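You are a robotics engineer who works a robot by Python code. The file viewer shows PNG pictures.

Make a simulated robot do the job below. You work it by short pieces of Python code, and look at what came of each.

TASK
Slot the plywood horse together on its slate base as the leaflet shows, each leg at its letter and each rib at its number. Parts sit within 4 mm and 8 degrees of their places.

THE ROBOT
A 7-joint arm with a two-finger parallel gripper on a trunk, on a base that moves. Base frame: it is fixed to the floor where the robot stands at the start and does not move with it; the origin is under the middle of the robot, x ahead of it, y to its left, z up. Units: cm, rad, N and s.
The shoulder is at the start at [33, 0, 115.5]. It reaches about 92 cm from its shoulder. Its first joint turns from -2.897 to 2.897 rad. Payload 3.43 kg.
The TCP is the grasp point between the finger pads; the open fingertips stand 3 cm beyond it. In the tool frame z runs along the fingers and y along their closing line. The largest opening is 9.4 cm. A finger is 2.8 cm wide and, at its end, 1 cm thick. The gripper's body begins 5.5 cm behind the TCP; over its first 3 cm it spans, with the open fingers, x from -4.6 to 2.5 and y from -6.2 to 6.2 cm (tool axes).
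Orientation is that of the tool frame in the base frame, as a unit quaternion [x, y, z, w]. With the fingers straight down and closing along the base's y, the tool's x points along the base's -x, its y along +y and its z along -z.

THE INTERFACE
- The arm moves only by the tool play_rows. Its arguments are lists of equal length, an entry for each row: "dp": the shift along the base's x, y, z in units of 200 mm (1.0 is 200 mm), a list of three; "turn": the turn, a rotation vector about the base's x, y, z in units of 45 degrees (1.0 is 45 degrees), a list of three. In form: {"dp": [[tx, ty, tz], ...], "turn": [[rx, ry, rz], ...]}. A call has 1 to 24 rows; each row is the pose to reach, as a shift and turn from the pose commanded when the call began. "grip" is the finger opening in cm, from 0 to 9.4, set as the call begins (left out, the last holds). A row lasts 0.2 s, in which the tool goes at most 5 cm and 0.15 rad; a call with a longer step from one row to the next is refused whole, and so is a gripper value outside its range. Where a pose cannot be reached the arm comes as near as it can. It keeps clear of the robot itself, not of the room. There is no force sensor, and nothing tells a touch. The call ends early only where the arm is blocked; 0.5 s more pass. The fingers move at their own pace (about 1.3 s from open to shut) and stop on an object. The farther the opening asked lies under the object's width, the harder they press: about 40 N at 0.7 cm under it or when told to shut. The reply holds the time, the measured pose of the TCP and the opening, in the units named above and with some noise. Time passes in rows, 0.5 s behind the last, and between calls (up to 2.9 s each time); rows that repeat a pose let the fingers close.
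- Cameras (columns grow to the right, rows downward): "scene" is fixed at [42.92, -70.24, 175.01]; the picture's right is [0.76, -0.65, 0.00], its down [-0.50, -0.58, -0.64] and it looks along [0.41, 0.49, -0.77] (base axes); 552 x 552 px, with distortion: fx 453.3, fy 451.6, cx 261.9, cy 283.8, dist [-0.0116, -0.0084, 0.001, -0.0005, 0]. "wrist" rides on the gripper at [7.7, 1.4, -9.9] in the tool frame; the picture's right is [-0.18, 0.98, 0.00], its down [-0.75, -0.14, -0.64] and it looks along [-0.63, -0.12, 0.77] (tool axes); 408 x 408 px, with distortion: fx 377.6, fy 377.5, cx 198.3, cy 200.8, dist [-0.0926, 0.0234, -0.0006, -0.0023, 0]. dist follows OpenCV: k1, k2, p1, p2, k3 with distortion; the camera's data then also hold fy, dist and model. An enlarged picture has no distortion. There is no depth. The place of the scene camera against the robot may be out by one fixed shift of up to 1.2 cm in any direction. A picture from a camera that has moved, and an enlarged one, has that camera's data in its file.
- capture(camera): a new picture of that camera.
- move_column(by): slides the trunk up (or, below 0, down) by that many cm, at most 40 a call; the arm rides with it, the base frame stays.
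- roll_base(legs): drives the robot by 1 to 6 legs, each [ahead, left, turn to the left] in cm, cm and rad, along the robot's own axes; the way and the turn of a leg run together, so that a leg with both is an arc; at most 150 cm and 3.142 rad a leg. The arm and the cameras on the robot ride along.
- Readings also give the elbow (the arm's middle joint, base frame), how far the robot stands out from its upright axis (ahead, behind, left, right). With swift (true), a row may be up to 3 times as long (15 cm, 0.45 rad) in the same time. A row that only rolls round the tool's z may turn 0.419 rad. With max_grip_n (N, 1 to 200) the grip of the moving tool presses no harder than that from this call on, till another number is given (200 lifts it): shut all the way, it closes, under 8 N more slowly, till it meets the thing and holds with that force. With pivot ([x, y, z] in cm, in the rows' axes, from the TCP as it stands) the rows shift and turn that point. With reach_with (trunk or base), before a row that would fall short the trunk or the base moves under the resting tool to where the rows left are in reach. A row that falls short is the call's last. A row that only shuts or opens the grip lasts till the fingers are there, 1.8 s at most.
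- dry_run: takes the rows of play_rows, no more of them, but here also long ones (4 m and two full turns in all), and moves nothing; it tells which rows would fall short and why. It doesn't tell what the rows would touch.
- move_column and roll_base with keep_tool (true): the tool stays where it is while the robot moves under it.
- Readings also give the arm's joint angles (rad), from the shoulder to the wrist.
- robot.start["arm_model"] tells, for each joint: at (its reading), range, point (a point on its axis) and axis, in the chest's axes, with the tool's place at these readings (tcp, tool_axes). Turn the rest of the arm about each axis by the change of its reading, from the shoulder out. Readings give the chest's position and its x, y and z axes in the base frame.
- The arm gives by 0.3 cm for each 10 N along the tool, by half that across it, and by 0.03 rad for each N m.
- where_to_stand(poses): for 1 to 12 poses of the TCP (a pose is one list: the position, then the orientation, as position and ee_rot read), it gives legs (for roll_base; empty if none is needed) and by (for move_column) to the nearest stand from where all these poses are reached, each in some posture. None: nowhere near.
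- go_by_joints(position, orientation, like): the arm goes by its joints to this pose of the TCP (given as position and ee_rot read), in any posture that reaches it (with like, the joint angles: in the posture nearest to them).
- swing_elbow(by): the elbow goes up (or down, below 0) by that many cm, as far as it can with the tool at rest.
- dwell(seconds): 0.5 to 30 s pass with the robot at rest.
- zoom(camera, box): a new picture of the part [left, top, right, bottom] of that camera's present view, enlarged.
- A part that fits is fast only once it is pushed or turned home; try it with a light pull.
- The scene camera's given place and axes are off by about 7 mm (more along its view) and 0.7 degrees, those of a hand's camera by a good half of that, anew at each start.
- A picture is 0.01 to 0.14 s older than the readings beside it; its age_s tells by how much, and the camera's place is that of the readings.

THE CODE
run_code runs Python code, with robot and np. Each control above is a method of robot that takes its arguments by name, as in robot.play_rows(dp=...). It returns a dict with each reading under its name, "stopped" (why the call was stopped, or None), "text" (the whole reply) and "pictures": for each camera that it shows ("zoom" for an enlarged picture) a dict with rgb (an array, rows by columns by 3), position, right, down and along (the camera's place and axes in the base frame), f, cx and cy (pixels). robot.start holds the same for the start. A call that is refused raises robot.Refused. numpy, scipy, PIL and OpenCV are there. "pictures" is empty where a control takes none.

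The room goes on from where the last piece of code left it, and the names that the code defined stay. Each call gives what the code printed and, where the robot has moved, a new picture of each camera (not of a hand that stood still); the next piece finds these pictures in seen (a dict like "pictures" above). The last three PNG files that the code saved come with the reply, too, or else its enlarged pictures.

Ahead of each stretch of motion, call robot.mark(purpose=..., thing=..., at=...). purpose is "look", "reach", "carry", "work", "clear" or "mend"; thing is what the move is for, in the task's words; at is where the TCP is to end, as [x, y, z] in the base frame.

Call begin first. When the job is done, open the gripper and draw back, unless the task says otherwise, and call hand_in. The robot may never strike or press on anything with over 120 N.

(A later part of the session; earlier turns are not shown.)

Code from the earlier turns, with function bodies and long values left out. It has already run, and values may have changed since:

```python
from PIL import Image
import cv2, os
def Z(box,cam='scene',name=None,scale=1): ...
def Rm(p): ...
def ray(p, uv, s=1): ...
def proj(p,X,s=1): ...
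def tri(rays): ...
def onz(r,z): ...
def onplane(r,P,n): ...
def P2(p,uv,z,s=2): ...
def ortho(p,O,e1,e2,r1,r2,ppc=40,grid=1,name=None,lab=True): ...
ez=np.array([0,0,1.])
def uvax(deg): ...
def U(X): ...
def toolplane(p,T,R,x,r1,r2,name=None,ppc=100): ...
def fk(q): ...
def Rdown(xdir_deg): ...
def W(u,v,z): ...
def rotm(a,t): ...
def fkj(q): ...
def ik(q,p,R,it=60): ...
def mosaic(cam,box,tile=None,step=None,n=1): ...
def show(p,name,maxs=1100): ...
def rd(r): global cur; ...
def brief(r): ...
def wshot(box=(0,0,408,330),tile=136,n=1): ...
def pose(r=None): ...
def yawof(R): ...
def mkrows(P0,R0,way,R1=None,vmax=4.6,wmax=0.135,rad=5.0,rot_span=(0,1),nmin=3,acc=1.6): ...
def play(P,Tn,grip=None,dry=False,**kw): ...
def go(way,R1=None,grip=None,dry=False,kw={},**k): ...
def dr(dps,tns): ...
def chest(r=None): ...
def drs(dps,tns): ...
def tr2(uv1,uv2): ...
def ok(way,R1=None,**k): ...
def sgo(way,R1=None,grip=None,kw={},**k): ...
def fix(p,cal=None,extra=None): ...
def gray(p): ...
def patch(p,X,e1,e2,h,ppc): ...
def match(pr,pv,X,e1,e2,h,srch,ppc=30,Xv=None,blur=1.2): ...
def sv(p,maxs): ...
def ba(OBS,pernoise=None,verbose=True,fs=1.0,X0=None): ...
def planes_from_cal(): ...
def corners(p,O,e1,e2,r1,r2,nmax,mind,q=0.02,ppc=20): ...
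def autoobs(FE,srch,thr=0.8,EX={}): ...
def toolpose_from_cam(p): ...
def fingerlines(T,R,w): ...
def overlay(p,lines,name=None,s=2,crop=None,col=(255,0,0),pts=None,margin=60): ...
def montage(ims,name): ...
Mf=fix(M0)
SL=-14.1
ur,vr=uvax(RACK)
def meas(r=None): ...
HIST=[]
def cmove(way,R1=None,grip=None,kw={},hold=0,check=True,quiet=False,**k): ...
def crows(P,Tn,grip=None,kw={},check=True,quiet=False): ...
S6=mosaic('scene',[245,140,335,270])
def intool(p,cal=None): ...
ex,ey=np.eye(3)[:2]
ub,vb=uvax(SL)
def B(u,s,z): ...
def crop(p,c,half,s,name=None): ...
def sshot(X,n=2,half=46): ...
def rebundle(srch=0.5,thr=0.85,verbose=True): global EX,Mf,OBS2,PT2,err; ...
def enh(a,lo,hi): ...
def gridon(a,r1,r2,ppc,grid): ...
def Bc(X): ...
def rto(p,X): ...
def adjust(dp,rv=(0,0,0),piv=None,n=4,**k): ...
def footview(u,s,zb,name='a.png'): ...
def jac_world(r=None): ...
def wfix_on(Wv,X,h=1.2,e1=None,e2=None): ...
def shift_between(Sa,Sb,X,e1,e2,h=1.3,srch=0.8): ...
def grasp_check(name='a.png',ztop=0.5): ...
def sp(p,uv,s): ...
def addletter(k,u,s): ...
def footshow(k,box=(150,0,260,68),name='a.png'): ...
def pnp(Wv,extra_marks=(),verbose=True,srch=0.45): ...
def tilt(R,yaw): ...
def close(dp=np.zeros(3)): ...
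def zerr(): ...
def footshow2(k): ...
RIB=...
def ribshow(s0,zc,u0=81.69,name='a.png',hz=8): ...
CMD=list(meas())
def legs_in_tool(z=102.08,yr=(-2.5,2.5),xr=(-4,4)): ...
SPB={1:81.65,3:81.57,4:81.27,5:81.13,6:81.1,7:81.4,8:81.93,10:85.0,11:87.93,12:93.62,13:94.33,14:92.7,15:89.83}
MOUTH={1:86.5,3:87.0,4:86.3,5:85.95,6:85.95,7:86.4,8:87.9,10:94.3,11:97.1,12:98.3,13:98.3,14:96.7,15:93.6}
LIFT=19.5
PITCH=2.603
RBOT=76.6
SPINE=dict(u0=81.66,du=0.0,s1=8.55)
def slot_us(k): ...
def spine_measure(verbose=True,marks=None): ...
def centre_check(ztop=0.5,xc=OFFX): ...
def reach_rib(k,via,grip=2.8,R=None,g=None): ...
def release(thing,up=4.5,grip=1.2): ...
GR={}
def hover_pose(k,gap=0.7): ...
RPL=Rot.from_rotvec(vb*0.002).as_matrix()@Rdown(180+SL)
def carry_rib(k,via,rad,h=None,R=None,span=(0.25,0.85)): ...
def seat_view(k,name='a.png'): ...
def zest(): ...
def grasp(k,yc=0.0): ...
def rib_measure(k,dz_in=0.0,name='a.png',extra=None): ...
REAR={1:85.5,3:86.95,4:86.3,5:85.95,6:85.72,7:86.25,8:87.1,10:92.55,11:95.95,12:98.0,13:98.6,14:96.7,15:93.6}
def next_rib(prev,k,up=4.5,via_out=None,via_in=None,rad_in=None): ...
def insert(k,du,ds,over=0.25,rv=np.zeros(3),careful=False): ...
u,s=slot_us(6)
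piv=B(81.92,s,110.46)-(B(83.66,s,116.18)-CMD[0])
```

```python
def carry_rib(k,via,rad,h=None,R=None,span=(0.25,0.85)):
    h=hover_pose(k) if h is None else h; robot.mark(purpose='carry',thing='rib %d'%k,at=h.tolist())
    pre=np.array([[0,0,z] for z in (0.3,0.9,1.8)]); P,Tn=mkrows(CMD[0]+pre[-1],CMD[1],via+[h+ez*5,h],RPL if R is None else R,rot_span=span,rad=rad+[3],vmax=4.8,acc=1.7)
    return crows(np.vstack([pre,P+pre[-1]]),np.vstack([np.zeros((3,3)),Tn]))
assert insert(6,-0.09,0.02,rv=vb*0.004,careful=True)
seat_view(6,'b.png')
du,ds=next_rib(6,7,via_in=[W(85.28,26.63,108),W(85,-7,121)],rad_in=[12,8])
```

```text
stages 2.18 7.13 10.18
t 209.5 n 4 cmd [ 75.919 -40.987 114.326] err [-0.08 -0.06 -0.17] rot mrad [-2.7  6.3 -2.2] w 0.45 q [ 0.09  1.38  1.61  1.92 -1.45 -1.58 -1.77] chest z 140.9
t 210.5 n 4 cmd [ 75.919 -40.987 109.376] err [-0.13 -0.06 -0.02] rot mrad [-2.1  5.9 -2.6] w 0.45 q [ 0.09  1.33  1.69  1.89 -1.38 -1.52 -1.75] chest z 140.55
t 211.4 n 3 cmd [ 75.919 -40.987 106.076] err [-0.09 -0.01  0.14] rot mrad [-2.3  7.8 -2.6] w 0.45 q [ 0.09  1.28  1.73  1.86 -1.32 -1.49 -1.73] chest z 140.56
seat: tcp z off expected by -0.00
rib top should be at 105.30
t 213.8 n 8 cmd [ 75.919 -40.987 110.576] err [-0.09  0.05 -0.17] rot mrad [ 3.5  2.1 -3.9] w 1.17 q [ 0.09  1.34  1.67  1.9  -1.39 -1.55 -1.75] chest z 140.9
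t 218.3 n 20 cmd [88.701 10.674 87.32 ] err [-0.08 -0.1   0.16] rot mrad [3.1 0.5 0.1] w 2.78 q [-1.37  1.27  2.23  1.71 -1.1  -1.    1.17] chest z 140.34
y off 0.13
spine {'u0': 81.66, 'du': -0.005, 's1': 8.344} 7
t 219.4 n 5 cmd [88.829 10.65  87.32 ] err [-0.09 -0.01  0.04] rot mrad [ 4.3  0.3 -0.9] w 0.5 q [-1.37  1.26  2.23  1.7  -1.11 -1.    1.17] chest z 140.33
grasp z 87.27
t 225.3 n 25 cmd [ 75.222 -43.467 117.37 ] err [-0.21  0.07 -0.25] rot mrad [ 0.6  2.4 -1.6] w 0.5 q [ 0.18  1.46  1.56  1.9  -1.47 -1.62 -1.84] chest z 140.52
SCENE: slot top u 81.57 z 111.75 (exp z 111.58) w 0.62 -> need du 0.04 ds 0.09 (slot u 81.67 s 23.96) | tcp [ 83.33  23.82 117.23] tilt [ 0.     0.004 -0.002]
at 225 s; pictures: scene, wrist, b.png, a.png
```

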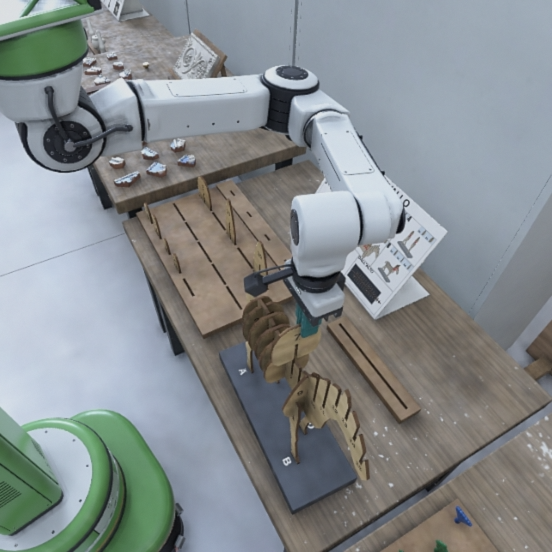

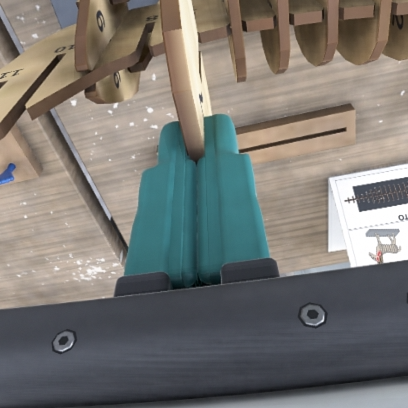

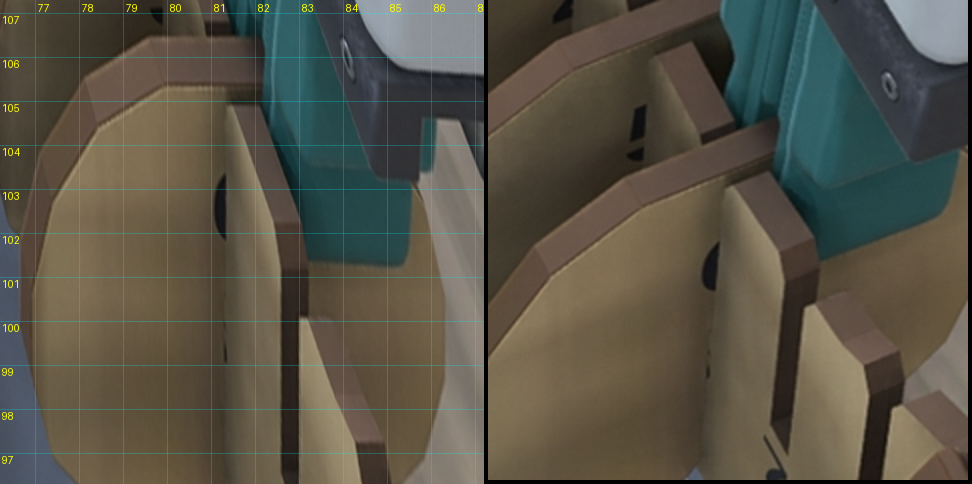

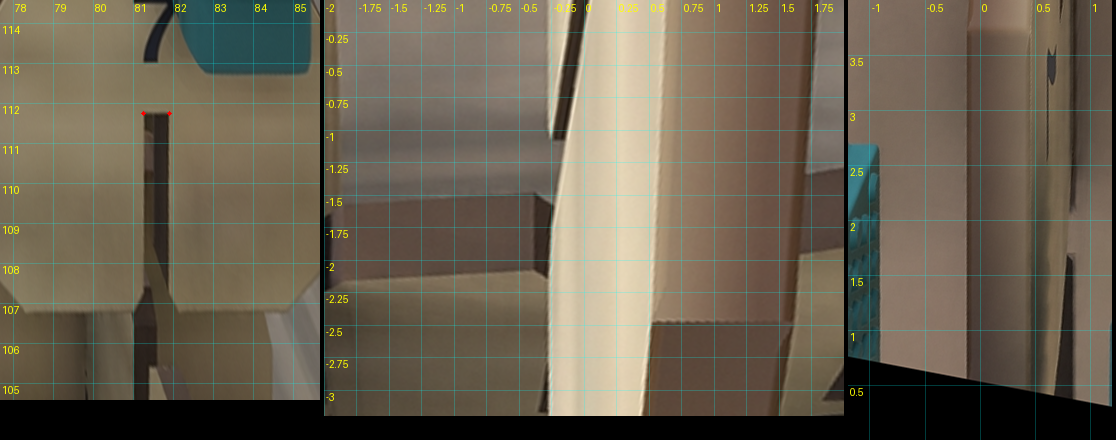

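```python
Tm,Rm_=meas(); Tm=Tm+B(0.15,0.05,0); Sg=fix(sshot(Tm+ez*7,n=2,half=55))
def tool_ortho(S,T,R,plane,val,r1,r2,ppc=55):
    if plane=='x': return ortho(S,T+R[:,0]*val,-R[:,1],-R[:,2],r1,r2,ppc=ppc,grid=0.5)
    return ortho(S,T+R[:,1]*val,-R[:,0],-R[:,2],r1,r2,ppc=ppc,grid=0.5)
def boxlines(T,R,x0,x1,y0,y1,z0,z1):
    c=lambda x,y,z:T+R@np.array([x,y,z]); L=[]
    for z in (z0,z1): L.append([c(x0,y0,z),c(x1,y0,z),c(x1,y1,z),c(x0,y1,z),c(x0,y0,z)])
    for x in (x0,x1):
        for y in (y0,y1): L.append([c(x,y,z0),c(x,y,z1)])
    return L
a=overlay(Sg,boxlines(Tm,Rm_,-2.3,2.3,-5.3,5.3,-5.5,-7.5)+fingerlines(Tm,Rm_,0.5),s=2,margin=60)
T6,R6=HIST[0][3],HIST[0][4]
b=overlay(fix(S6),boxlines(T6-ur*0.1,R6,-2.3,2.3,-5.3,5.3,-5.5,-7.5)+fingerlines(T6-ur*0.1,R6,3),s=2,margin=40)
montage([a,b],'a.png')
```

```text
at 225 s; pictures: a.png
```

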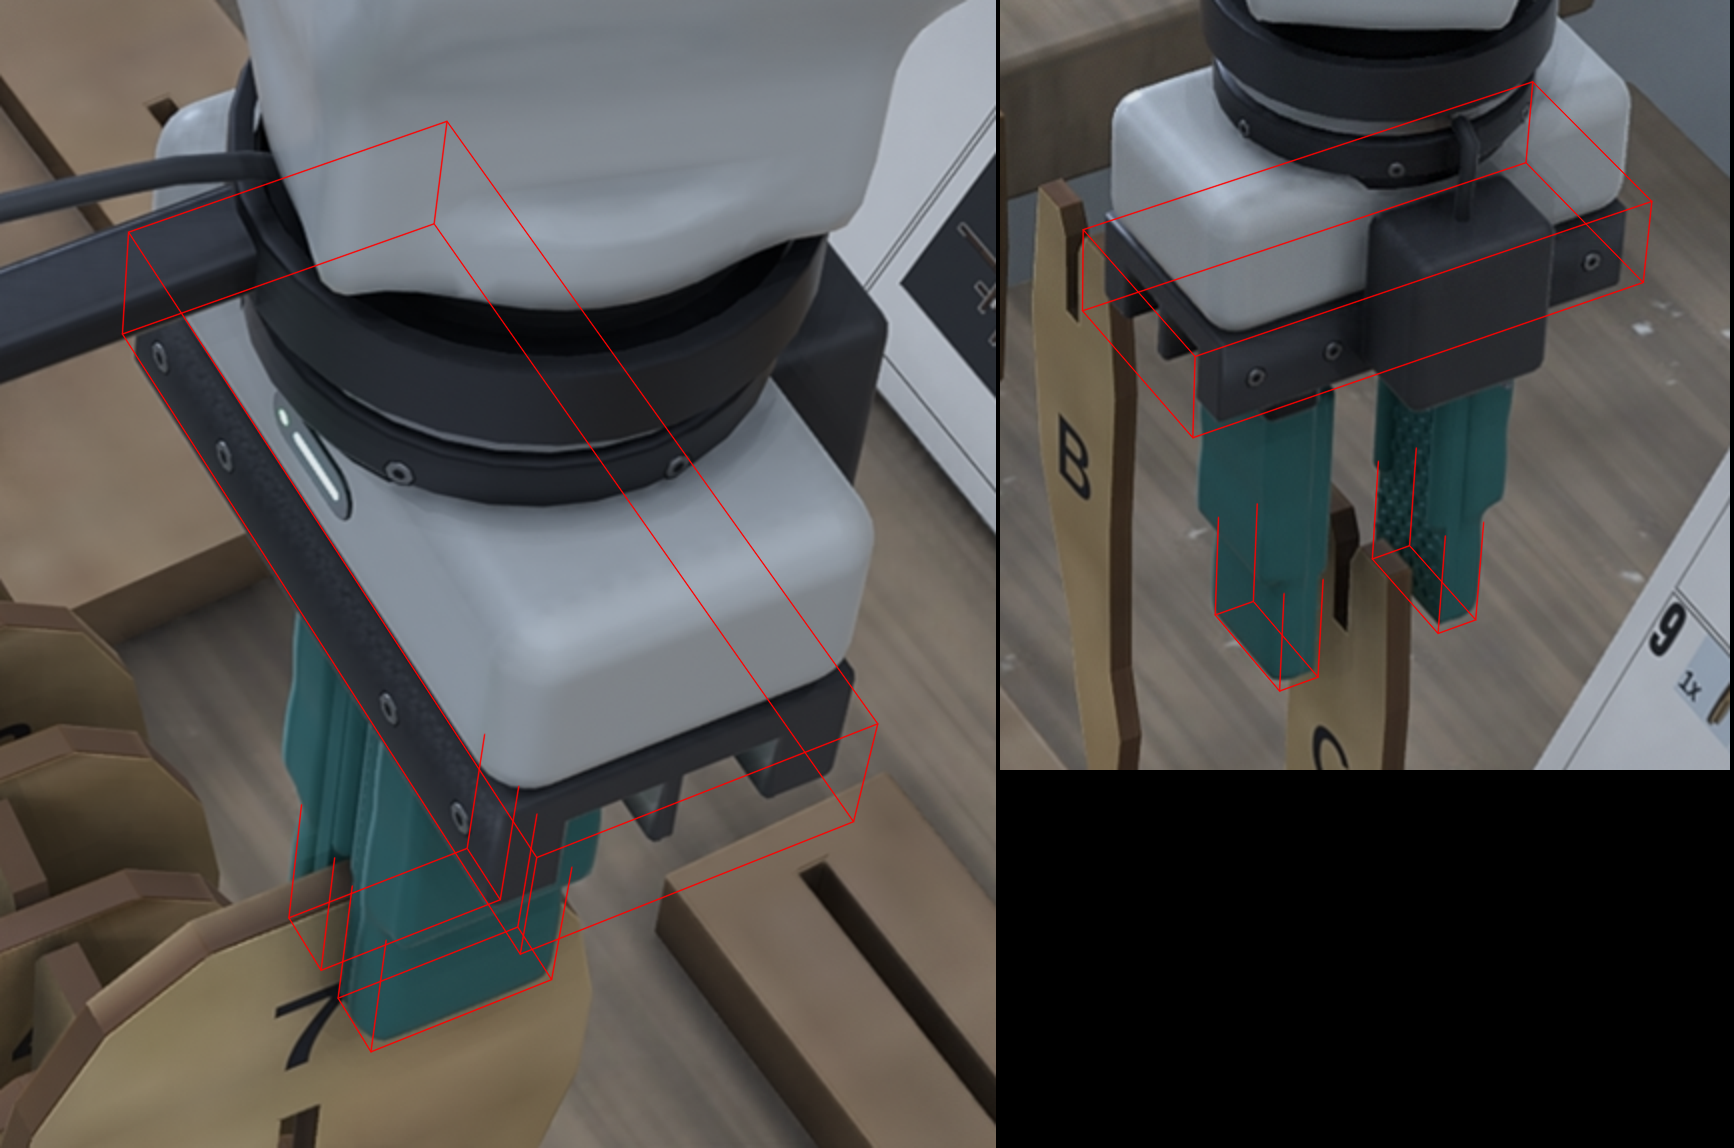

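```python
assert insert(7,0.06,0.09)
du,ds=next_rib(7,8,via_out=[W(87,-2,112),W(93,30,105)],via_in=[W(94.78,47.1,108),W(86,-9,123)],rad_in=[11,8])
```

```text
stages 2.26 7.46 10.68
t 227.3 n 8 cmd [ 75.259 -43.569 109.909] err [ 0.15 -0.21  1.24] rot mrad [-0.7 14.2 -1. ] w 0.51 q [ 0.18  1.37  1.66  1.85 -1.37 -1.53 -1.79] chest z 140.87
RESIST 2
Traceback (most recent call last):
  File "code103", line 2, in <module>
    assert insert(7,0.06,0.09)
           ~~~~~~^^^^^^^^^^^^^
AssertionError
at 227 s; pictures: scene, wrist
```

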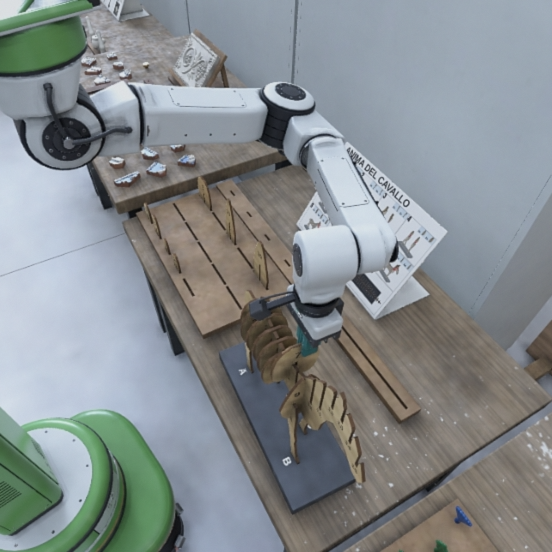

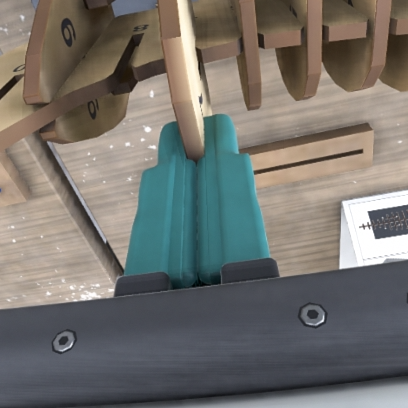

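```python
Tm,Rm_=meas(); print(Bc(Tm),tilt(Rm_,180+SL)); SP0=dict(SPINE)
try: S=spine_measure()
except Exception as e: print(e); S=fix(mosaic('scene',[240,290,375,490]))
SPINE.update(SP0); u,s=slot_us(7)
a=ortho(S,-vb*(s+0.3),ub,ez,(u-6,u+6),(98,112),ppc=55,grid=0.5)
Wv=wshot(box=(120,0,256,136),tile=68); q=intool(Wv)
b=ortho(q,np.array([0,0,Tm[2]-REAR[7]-LIFT]),-ey,-ex,(-2,2),(-4,0.5),ppc=150,grid=0.25)
montage([a,b],'a.png'); show(S,'b.png'); show(Wv,'c.png')
```

```text
[ 83.798  24.085 111.149] [-0.004  0.016 -0.001]
[]
too many indices for array: array is 1-dimensional, but 2 were indexed
at 227 s; pictures: a.png, b.png, c.png
```

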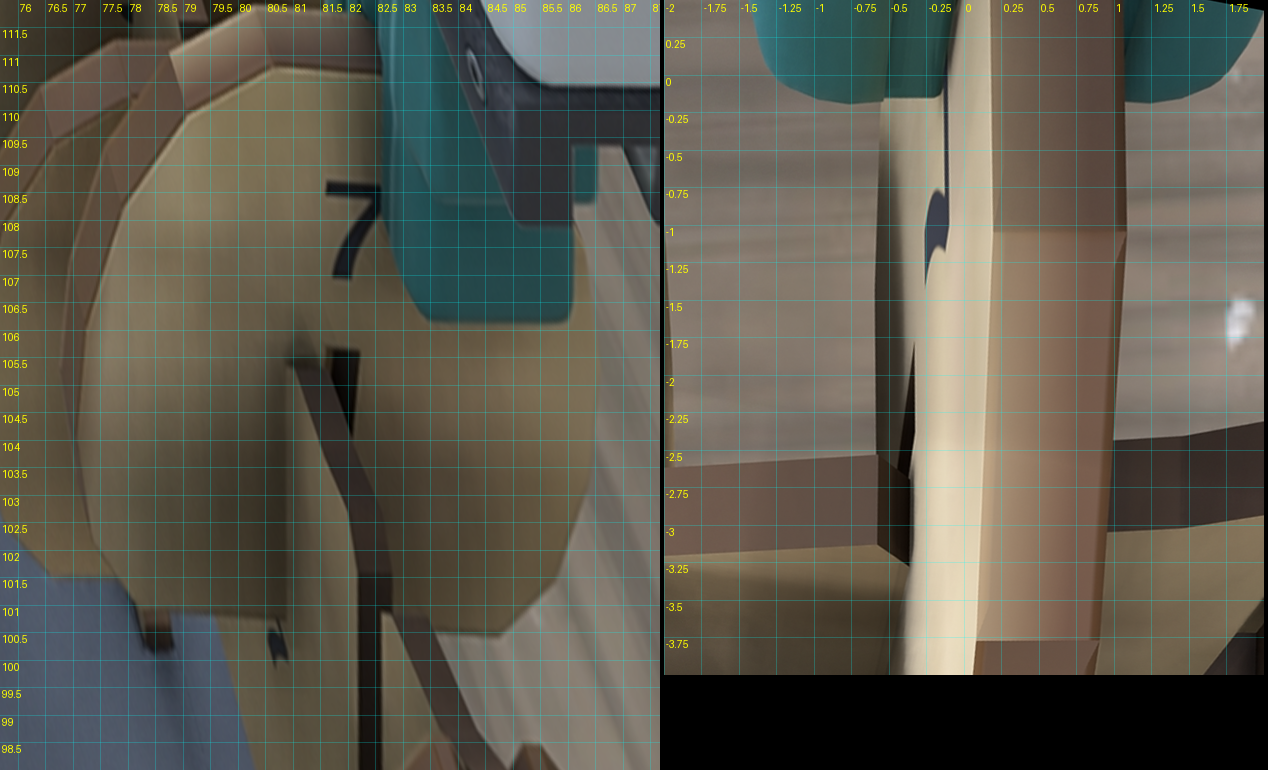

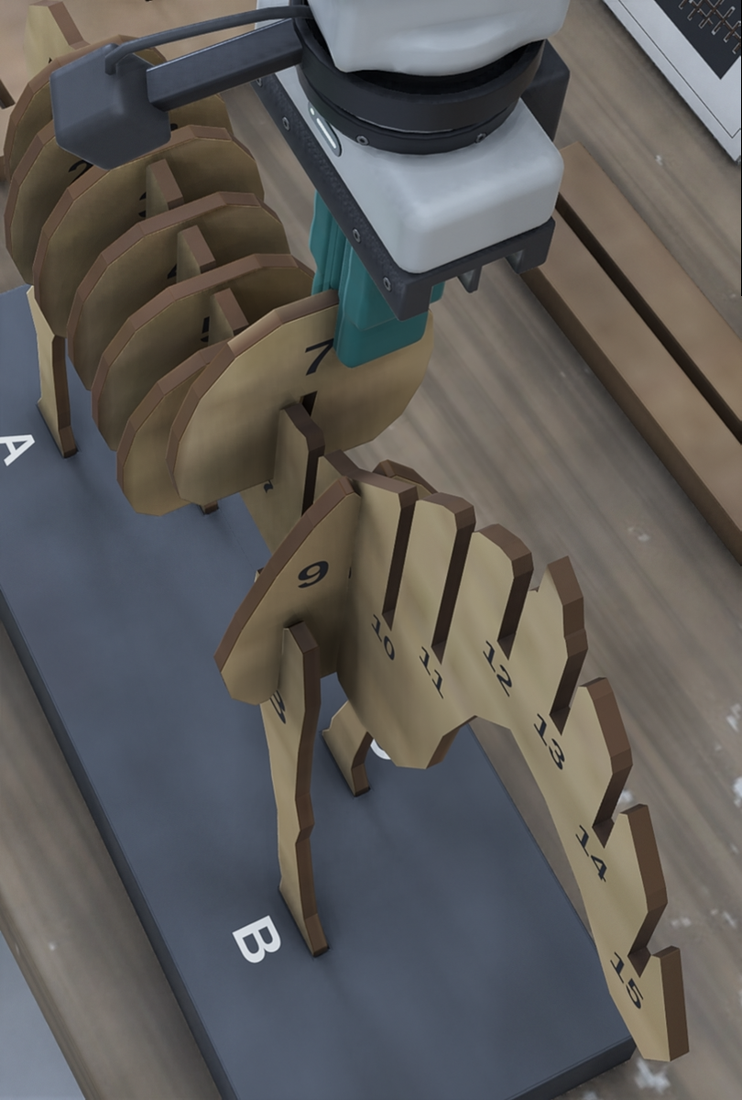

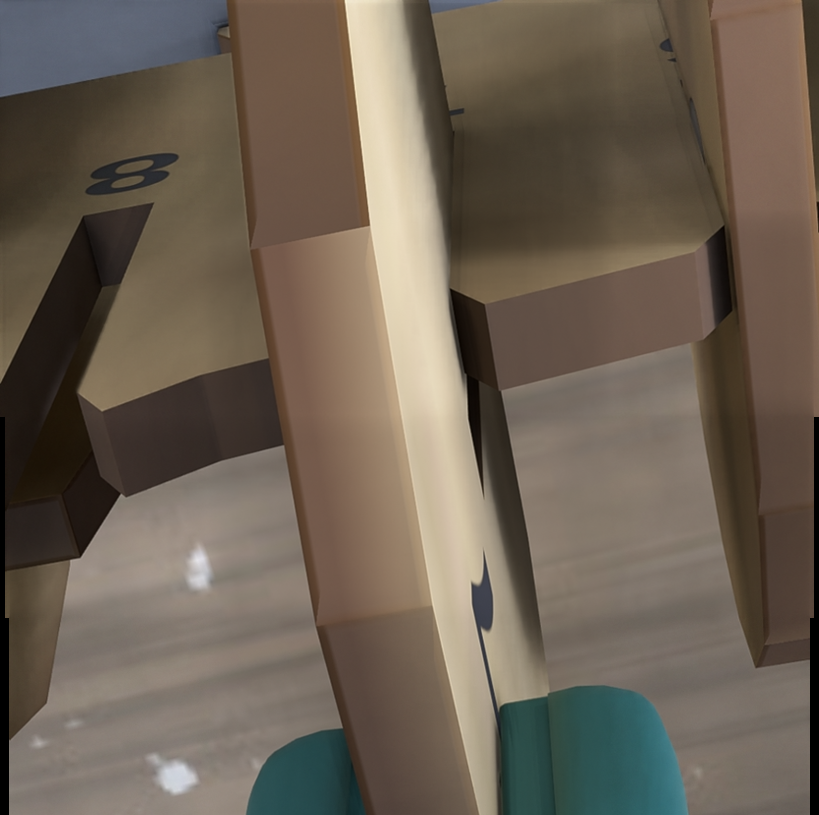

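```python
robot.mark(purpose='mend',thing='rib 7',at=(CMD[0]+ez*2.1).tolist())
r=crows([ez*z for z in (0.5,1.0,1.5,1.9,2.1)],np.zeros((5,3)))
def state_view(k):
    Tm,Rm_=meas(); print(Bc(Tm),tilt(Rm_,180+SL))
    try: S=spine_measure()
    except Exception as e: print(e); S=fix(mosaic('scene',[240,290,375,490]))
    u,s=slot_us(k); zc=SPB[k]+LIFT
    a=ortho(S,-vb*(s+0.3),ub,ez,(u-6,u+6),(zc-2,zc+12),ppc=55,grid=0.5)
    Wv=wshot(box=(120,0,256,136),tile=68); q=intool(Wv)
    b=ortho(q,np.array([0,0,Tm[2]-REAR[k]-LIFT]),-ey,-ex,(-2,2),(-4,0.5),ppc=150,grid=0.25)
    montage([a,b],'a.png'); return S
S=state_view(7)
```

```text
t 229.2 n 5 cmd [ 75.259 -43.569 112.009] err [-0.11 -0.1  -0.03] rot mrad [-2.1 -4.1 -2.5] w 0.5 q [ 0.18  1.38  1.65  1.87 -1.37 -1.55 -1.82] chest z 140.88
[ 83.523  24.048 111.977] [-0.001 -0.002 -0.003]
[[10.  ]
 [31.77]
 [82.02]
 [ 7.61]
 [ 0.93]]
spine {'u0': 1.751, 'du': 11.855, 's1': 7.611} 1
at 229 s; pictures: scene, wrist, a.png
```

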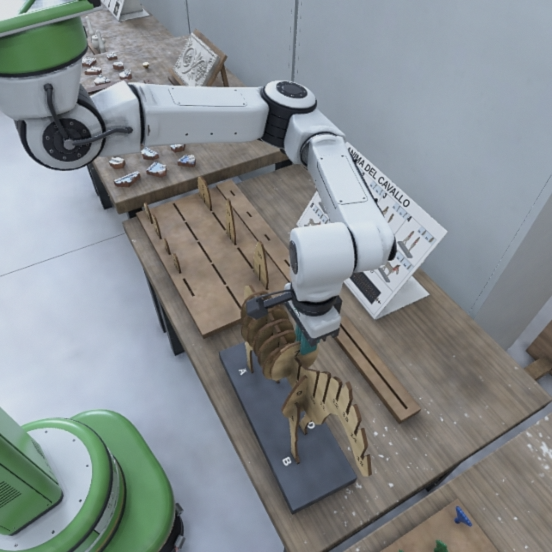

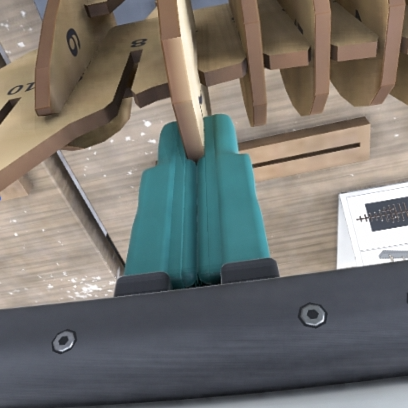

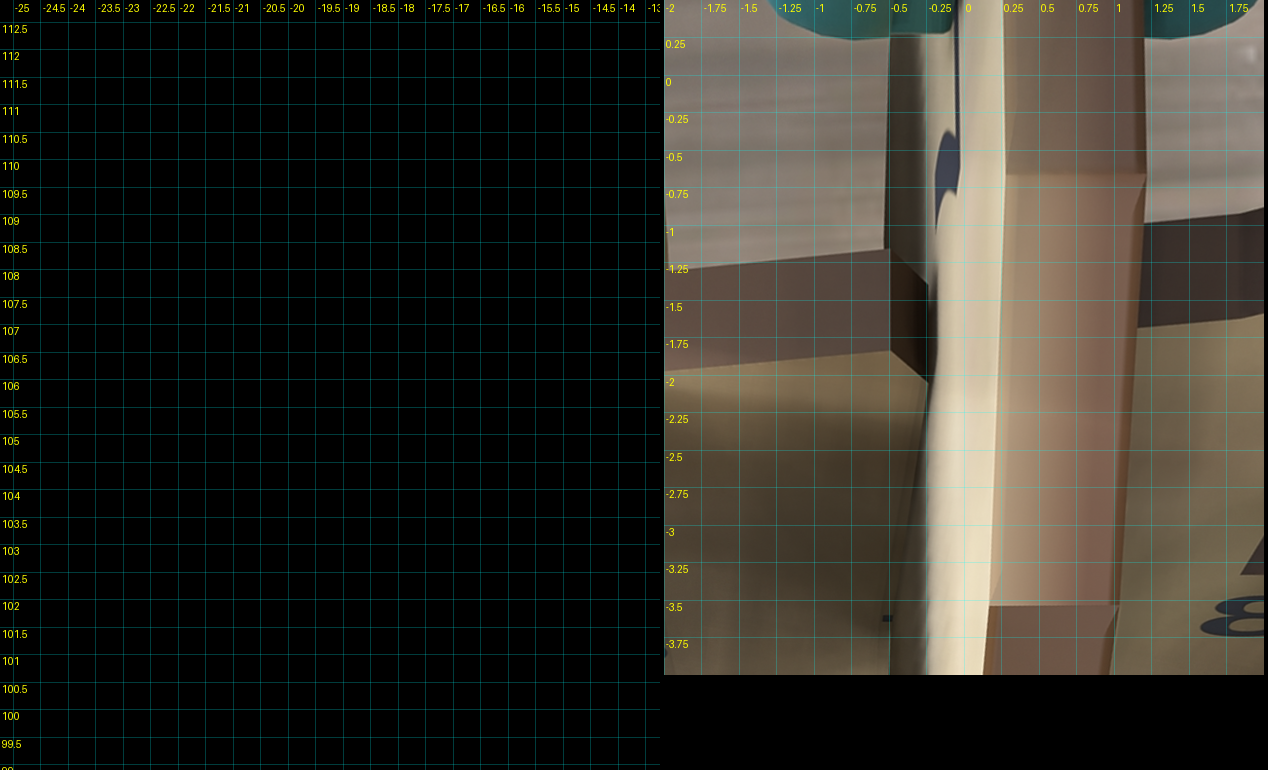

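```python
SPINE.update(SP0)
print(SPINE, SP0)
import inspect
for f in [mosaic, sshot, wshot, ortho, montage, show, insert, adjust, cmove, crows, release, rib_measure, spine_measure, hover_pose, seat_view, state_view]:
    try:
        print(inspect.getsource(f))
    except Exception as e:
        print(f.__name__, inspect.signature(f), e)
```

```text
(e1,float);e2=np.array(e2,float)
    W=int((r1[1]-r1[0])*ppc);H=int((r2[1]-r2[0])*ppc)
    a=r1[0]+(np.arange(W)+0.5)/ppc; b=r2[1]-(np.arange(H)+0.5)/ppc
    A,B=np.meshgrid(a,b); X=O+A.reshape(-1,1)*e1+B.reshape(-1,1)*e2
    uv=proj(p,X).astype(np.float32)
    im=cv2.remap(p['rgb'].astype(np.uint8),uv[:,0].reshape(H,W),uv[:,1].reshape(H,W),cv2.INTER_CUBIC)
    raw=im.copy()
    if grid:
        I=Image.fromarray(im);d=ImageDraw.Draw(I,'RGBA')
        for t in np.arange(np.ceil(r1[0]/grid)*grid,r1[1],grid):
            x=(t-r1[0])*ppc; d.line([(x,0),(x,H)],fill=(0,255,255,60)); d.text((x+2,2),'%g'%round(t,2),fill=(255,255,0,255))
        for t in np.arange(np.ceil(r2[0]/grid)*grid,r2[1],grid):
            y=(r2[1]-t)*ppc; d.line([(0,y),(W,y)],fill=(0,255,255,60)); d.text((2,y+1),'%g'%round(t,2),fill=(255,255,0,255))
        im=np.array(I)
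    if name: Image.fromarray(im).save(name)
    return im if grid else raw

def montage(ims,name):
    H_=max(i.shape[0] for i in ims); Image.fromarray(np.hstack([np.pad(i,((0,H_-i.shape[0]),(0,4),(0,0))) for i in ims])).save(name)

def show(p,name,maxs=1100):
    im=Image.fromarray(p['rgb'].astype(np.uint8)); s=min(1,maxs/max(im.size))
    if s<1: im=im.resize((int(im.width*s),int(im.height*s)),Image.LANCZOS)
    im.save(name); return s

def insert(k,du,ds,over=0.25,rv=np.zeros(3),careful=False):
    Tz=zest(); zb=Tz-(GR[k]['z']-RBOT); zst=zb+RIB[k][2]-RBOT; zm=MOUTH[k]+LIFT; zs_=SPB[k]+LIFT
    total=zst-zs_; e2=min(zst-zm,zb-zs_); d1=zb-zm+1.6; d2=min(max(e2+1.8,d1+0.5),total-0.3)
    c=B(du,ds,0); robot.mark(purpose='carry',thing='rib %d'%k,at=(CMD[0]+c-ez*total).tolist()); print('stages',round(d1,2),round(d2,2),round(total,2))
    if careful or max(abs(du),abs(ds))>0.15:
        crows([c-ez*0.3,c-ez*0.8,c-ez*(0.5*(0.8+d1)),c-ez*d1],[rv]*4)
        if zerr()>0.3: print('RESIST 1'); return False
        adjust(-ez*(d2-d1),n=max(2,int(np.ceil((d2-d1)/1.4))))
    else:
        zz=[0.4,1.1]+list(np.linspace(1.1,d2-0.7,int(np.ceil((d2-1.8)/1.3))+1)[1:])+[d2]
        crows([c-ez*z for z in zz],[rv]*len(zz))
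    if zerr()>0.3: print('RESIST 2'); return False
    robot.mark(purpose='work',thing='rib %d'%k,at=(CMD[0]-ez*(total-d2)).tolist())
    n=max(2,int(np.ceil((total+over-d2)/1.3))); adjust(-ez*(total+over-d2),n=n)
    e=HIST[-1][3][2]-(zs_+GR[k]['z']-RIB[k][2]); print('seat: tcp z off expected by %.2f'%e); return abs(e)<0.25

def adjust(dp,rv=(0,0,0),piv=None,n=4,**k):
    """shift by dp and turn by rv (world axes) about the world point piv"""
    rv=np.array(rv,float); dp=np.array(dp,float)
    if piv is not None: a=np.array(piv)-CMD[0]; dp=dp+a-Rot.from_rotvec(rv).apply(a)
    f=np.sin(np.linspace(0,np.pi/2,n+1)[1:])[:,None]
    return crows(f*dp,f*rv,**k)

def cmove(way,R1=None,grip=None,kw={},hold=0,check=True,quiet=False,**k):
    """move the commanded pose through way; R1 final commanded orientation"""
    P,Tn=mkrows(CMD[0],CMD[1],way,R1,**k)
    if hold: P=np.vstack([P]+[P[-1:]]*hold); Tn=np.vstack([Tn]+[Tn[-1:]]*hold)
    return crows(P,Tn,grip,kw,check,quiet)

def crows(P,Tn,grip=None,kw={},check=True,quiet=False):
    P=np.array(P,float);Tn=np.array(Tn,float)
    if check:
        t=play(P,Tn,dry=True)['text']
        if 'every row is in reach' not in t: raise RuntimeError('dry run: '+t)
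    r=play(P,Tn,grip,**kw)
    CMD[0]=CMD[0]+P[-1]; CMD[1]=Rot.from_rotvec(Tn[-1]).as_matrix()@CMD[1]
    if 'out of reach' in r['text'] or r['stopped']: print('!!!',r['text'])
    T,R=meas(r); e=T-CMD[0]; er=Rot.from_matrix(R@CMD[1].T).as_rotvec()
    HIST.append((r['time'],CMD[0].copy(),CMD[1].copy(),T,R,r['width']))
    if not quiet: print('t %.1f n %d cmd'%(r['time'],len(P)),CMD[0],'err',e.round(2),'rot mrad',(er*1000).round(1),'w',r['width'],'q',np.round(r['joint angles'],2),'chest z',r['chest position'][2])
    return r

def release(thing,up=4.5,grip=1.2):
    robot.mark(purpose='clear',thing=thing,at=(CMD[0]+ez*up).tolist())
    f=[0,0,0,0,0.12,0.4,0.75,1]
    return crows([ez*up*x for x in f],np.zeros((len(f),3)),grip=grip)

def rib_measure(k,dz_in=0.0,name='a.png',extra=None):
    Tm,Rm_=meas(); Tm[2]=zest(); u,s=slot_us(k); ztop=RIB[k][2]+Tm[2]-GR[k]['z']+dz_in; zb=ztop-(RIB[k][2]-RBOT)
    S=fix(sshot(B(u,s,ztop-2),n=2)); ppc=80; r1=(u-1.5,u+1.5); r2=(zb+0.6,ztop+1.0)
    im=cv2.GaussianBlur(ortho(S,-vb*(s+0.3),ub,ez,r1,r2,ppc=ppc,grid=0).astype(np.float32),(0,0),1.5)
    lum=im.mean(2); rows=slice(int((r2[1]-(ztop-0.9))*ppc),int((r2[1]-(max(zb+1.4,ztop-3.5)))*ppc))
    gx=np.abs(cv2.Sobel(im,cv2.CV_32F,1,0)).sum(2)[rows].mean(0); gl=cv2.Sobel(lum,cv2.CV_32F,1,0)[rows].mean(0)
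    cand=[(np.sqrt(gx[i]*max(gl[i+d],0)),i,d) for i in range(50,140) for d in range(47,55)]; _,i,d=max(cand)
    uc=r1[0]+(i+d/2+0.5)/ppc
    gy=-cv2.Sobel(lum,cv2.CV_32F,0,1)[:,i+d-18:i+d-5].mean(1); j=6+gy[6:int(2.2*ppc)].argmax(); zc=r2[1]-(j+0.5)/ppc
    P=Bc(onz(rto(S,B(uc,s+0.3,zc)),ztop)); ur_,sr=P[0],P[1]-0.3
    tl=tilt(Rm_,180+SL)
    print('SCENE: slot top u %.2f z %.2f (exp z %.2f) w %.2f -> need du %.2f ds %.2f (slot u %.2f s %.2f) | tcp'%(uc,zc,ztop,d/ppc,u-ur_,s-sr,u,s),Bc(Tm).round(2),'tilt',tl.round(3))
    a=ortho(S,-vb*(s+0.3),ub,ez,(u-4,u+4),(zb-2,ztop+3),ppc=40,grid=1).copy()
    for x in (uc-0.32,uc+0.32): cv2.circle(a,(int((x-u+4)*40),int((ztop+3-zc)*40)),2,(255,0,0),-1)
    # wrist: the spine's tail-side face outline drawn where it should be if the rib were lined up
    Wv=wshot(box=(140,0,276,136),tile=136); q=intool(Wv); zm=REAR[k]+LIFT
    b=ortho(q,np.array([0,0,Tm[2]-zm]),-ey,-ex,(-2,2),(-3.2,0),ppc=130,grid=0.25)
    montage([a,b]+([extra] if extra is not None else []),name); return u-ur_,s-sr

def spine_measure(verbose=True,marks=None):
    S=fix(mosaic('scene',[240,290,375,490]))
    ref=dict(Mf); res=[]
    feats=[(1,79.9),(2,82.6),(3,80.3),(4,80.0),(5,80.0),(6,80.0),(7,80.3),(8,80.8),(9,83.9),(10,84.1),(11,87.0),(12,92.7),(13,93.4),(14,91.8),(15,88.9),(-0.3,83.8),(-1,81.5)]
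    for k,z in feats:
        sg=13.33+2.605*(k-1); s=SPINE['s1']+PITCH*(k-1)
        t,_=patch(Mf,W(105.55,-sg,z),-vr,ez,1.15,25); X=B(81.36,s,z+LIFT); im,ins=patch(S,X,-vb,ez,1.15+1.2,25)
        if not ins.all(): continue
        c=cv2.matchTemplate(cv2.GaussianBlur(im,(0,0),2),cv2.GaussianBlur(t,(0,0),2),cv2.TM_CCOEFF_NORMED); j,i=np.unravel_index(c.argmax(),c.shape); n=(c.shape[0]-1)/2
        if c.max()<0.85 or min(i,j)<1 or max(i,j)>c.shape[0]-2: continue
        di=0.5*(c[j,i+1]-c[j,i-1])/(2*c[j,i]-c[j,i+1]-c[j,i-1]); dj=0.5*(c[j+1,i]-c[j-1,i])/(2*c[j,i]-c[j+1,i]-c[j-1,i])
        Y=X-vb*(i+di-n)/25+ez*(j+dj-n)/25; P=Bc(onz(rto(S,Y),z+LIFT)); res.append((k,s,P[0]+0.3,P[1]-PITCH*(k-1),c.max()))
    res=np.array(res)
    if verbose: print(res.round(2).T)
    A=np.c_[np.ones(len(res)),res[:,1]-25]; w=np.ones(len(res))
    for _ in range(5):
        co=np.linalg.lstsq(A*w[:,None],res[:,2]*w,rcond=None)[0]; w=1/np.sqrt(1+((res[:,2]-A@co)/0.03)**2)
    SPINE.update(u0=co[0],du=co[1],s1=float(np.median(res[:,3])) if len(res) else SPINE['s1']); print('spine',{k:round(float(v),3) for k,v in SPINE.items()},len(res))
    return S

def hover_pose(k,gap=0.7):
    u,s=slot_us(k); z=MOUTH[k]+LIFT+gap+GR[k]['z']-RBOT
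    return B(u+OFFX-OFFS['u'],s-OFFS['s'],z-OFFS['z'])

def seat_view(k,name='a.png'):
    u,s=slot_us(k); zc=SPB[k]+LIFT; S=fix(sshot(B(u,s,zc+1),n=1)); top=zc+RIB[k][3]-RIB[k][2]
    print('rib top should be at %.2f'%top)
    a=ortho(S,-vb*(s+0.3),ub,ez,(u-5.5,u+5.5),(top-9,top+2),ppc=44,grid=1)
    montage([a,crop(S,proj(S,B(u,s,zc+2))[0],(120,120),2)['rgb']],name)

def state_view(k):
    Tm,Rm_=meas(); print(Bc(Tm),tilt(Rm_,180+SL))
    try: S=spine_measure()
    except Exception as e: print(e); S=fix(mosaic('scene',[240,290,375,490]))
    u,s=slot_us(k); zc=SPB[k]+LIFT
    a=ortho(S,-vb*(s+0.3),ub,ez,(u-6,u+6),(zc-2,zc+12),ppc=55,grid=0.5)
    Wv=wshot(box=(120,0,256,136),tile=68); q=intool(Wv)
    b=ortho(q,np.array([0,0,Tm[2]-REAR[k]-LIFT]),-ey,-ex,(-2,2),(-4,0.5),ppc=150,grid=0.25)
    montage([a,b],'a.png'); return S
at 229 s; pictures: none, as the robot has not moved
```

```python
print(SPINE, CMD[0], Bc(meas()[0]), tilt(meas()[1],180+SL))
S7=fix(mosaic('scene',[220,270,400,510]))
show(S7,'a.png',1300)
Wv=robot.capture(camera='wrist')['pictures']['wrist']
Image.fromarray(Wv['rgb'].astype(np.uint8)).resize((816,816),Image.LANCZOS).save('b.png')
```

```text
{'u0': np.float64(81.66028775267374), 'du': np.float64(-0.004898429263403189), 's1': 8.344044719635292} [ 75.259 -43.569 112.009] [ 83.523  24.048 111.977] [-0.001 -0.002 -0.003]
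at 229 s; pictures: a.png, b.png
```

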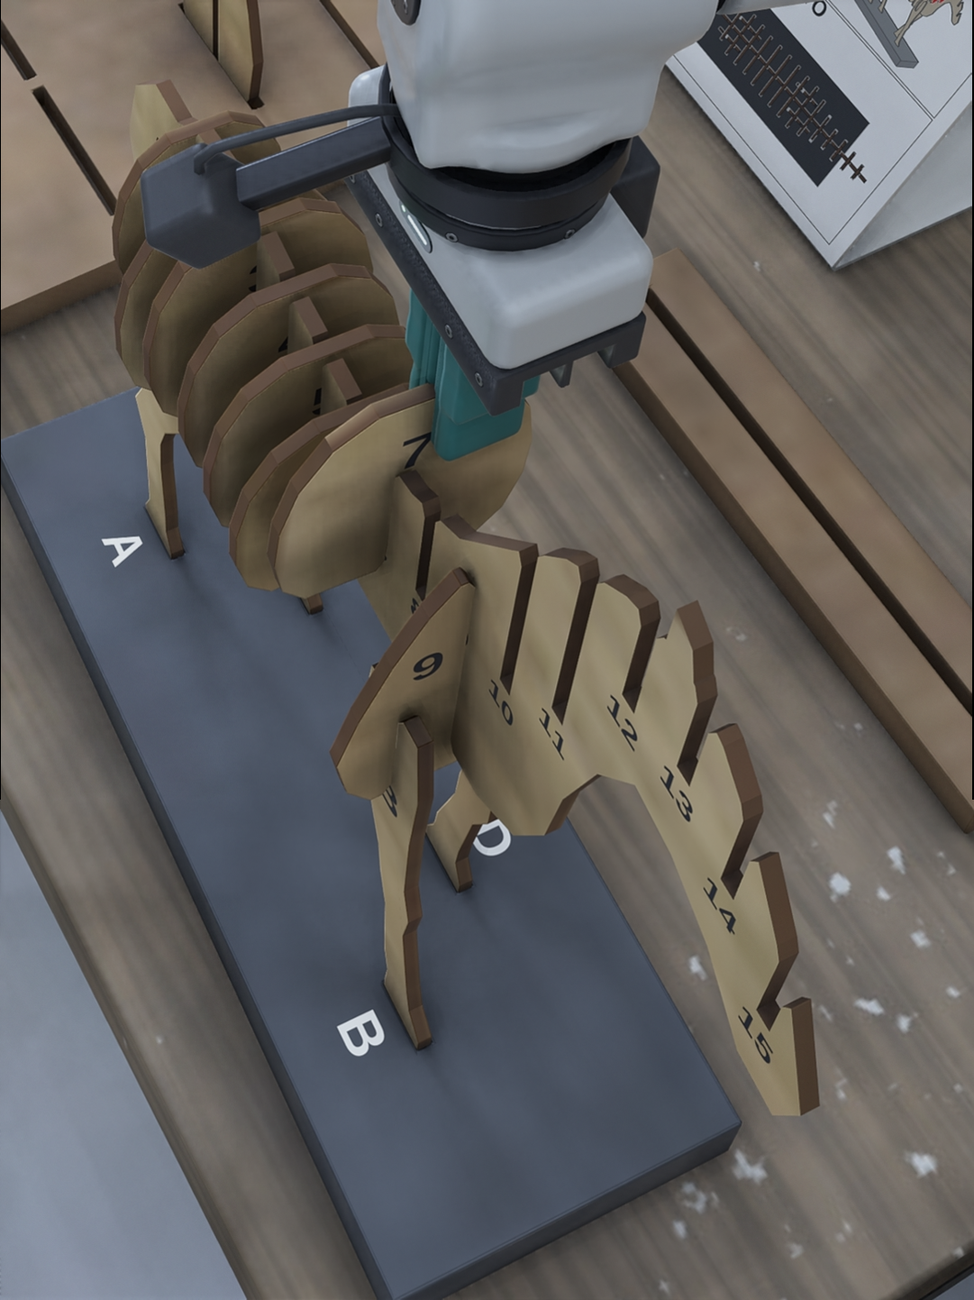

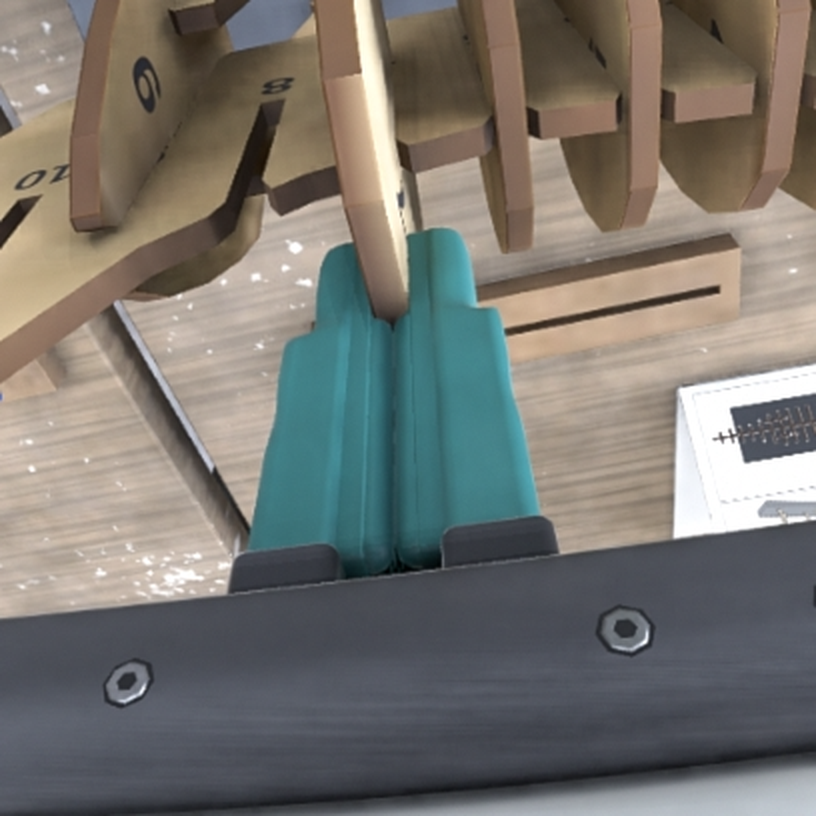

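```python
def numbers(S,ks=(8,10,11,12,13,14,15),srch=4.0,u=81.36,thr=0.7):
    feats=dict([(1,79.9),(2,82.6),(3,80.3),(4,80.0),(5,80.0),(6,80.0),(7,80.3),(8,80.8),(9,83.9),(10,84.1),(11,87.0),(12,92.7),(13,93.4),(14,91.8),(15,88.9)])
    out=[]
    for k in ks:
        z=feats[k]; sg=13.33+2.605*(k-1); s=SP0['s1']+PITCH*(k-1)
        t,_=patch(Mf,W(105.55,-sg,z),-vr,ez,1.0,25); X=B(u,s,z+LIFT); im,ins=patch(S,X,-vb,ez,1.0+srch,25)
        c=cv2.matchTemplate(cv2.GaussianBlur(im,(0,0),2),cv2.GaussianBlur(t,(0,0),2),cv2.TM_CCOEFF_NORMED); j,i=np.unravel_index(c.argmax(),c.shape); n=(c.shape[0]-1)/2
        out.append((k,s,z+LIFT,(i-n)/25,(j-n)/25,c.max()))
    return np.array(out)
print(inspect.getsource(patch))
print(numbers(S7).round(2))
a=ortho(S7,ub*81.36,-vb,ez,(5,50),(90,124),ppc=28,grid=2)
montage([a],'a.png')
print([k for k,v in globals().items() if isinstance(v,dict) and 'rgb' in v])
```

```text
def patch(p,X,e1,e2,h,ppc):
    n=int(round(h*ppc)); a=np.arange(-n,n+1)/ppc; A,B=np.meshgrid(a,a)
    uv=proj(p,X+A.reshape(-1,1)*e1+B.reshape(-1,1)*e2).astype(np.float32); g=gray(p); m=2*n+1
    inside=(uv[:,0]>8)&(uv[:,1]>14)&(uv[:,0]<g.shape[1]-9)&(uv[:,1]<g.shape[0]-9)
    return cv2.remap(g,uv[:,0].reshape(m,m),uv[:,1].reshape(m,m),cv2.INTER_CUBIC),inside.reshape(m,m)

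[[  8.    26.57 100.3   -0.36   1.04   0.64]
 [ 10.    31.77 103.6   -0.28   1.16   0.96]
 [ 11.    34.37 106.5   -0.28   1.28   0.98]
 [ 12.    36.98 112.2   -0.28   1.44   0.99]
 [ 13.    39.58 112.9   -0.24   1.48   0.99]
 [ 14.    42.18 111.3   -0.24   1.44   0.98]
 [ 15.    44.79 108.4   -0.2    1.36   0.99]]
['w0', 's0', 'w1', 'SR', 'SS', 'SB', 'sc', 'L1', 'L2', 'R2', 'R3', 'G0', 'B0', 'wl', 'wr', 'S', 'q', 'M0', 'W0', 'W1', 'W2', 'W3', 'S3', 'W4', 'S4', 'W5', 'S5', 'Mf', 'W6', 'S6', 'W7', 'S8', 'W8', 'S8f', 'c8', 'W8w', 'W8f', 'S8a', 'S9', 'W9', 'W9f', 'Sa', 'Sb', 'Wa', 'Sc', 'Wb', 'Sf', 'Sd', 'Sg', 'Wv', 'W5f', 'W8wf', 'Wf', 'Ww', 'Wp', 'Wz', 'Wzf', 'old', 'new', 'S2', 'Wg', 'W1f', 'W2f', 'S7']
at 229 s; pictures: a.png
```

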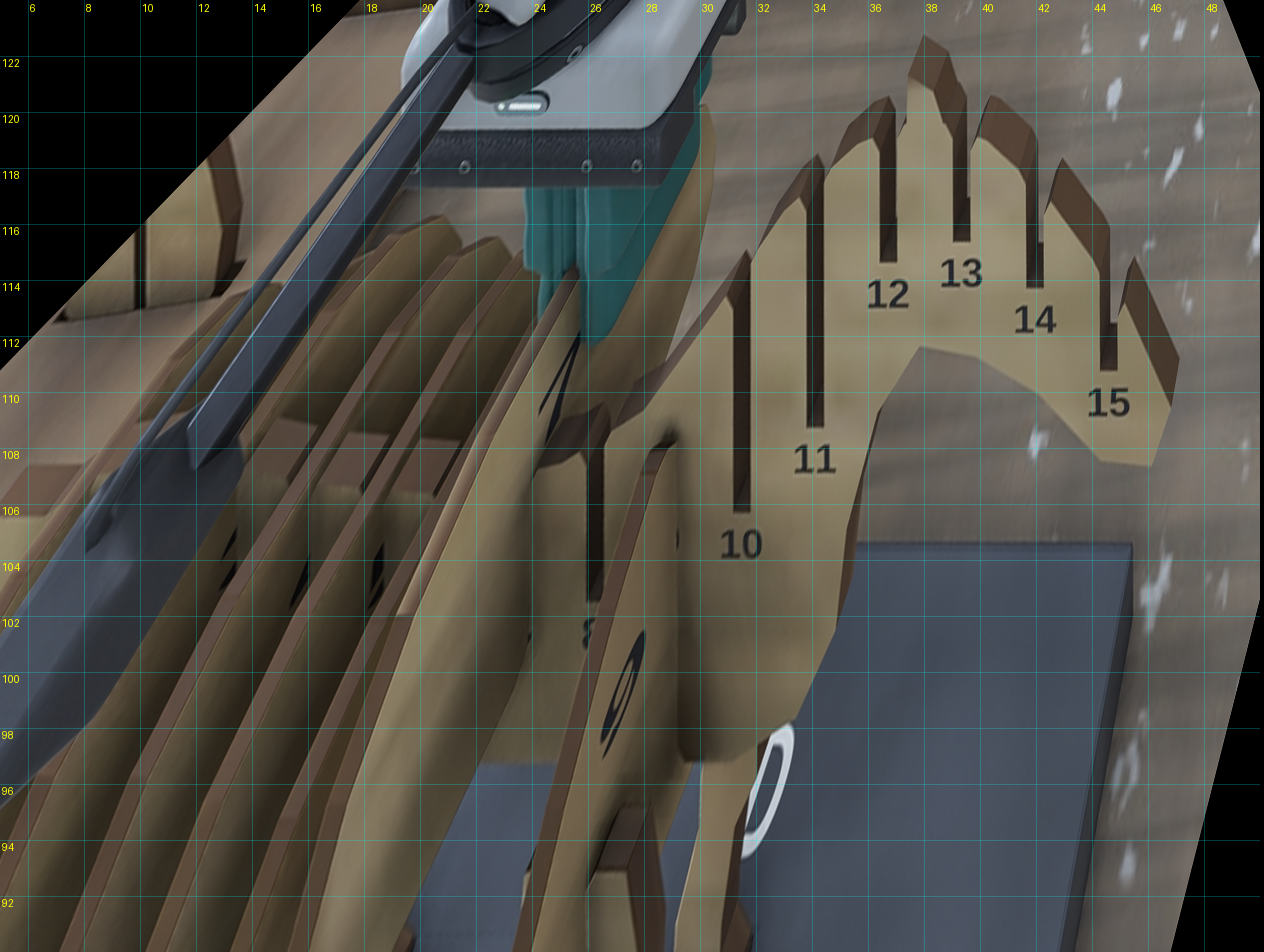

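```python
from scipy.optimize import least_squares
FE=dict([(1,79.9),(2,82.6),(3,80.3),(4,80.0),(5,80.0),(6,80.0),(7,80.3),(8,80.8),(9,83.9),(10,84.1),(11,87.0),(12,92.7),(13,93.4),(14,91.8),(15,88.9)])
def num_obs(S,ks,srch=2.5,thr=0.85,h=1.0,u=81.36,dz=0):
    out=[]
    for k in ks:
        z=FE[k]; sg=13.33+2.605*(k-1); s=SP0['s1']+PITCH*(k-1)
        t,_=patch(Mf,W(105.55,-sg,z),-vr,ez,h,25); X=B(u,s,z+LIFT+dz); im,ins=patch(S,X,-vb,ez,h+srch,25)
        c=cv2.matchTemplate(cv2.GaussianBlur(im,(0,0),2),cv2.GaussianBlur(t,(0,0),2),cv2.TM_CCOEFF_NORMED); j,i=np.unravel_index(c.argmax(),c.shape); n=(c.shape[0]-1)/2
        if c.max()<thr or min(i,j)<1 or max(i,j)>c.shape[0]-2: print('skip',k,round(c.max(),2)); continue
        di=0.5*(c[j,i+1]-c[j,i-1])/(2*c[j,i]-c[j,i+1]-c[j,i-1]); dj=0.5*(c[j+1,i]-c[j-1,i])/(2*c[j,i]-c[j+1,i]-c[j-1,i])
        Y=X-vb*(i+di-n)/25+ez*(j+dj-n)/25
        out.append((k,B(81.36,s,z+LIFT),S['position'],rto(S,Y),c.max()))
    return out
Wq=fix(wshot(box=(0,0,408,200)))
ob=num_obs(S7,[8,10,11,12,13,14,15]); obw=num_obs(Wq,[8,10],thr=0.6,h=0.8)
print(obw)
montage([ortho(Wq,ub*81.36,-vb,ez,(14,36),(96,114),ppc=45,grid=1)],'a.png')
for nm in ['S','S2','Sa','Sb','Sc','Sd','Sf','Sg','old','new']:
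    p=globals()[nm]; print(nm,p['rgb'].shape,round(p['cx']),round(p['cy']),p.get('cam'))
```

```text
skip 8 0.64
[(8, array([ 72.437, -45.585, 100.3  ]), array([ 67.62 , -40.334, 121.796]), (array([ 67.62 , -40.334, 121.796]), array([ 0.207, -0.253, -0.945])), np.float32(0.84957916)), (10, array([ 71.169, -50.634, 103.6  ]), array([ 67.62 , -40.334, 121.796]), (array([ 67.62 , -40.334, 121.796]), array([ 0.157, -0.528, -0.835])), np.float32(0.8396362))]
S (1200, 810, 3) 132 -37 scene
S2 (551, 552, 3) 269 83 scene
Sa (552, 552, 3) -29 -444 scene
Sb (552, 552, 3) -29 -444 scene
Sc (552, 552, 3) 221 -14 scene
Sd (552, 552, 3) 221 -14 scene
Sf (551, 552, 3) 197 -271 scene
Sg (660, 659, 3) 36 281 scene
old (407, 408, 3) 169 1170 wrist
new (407, 408, 3) 169 1170 wrist
at 229 s; pictures: a.png
```

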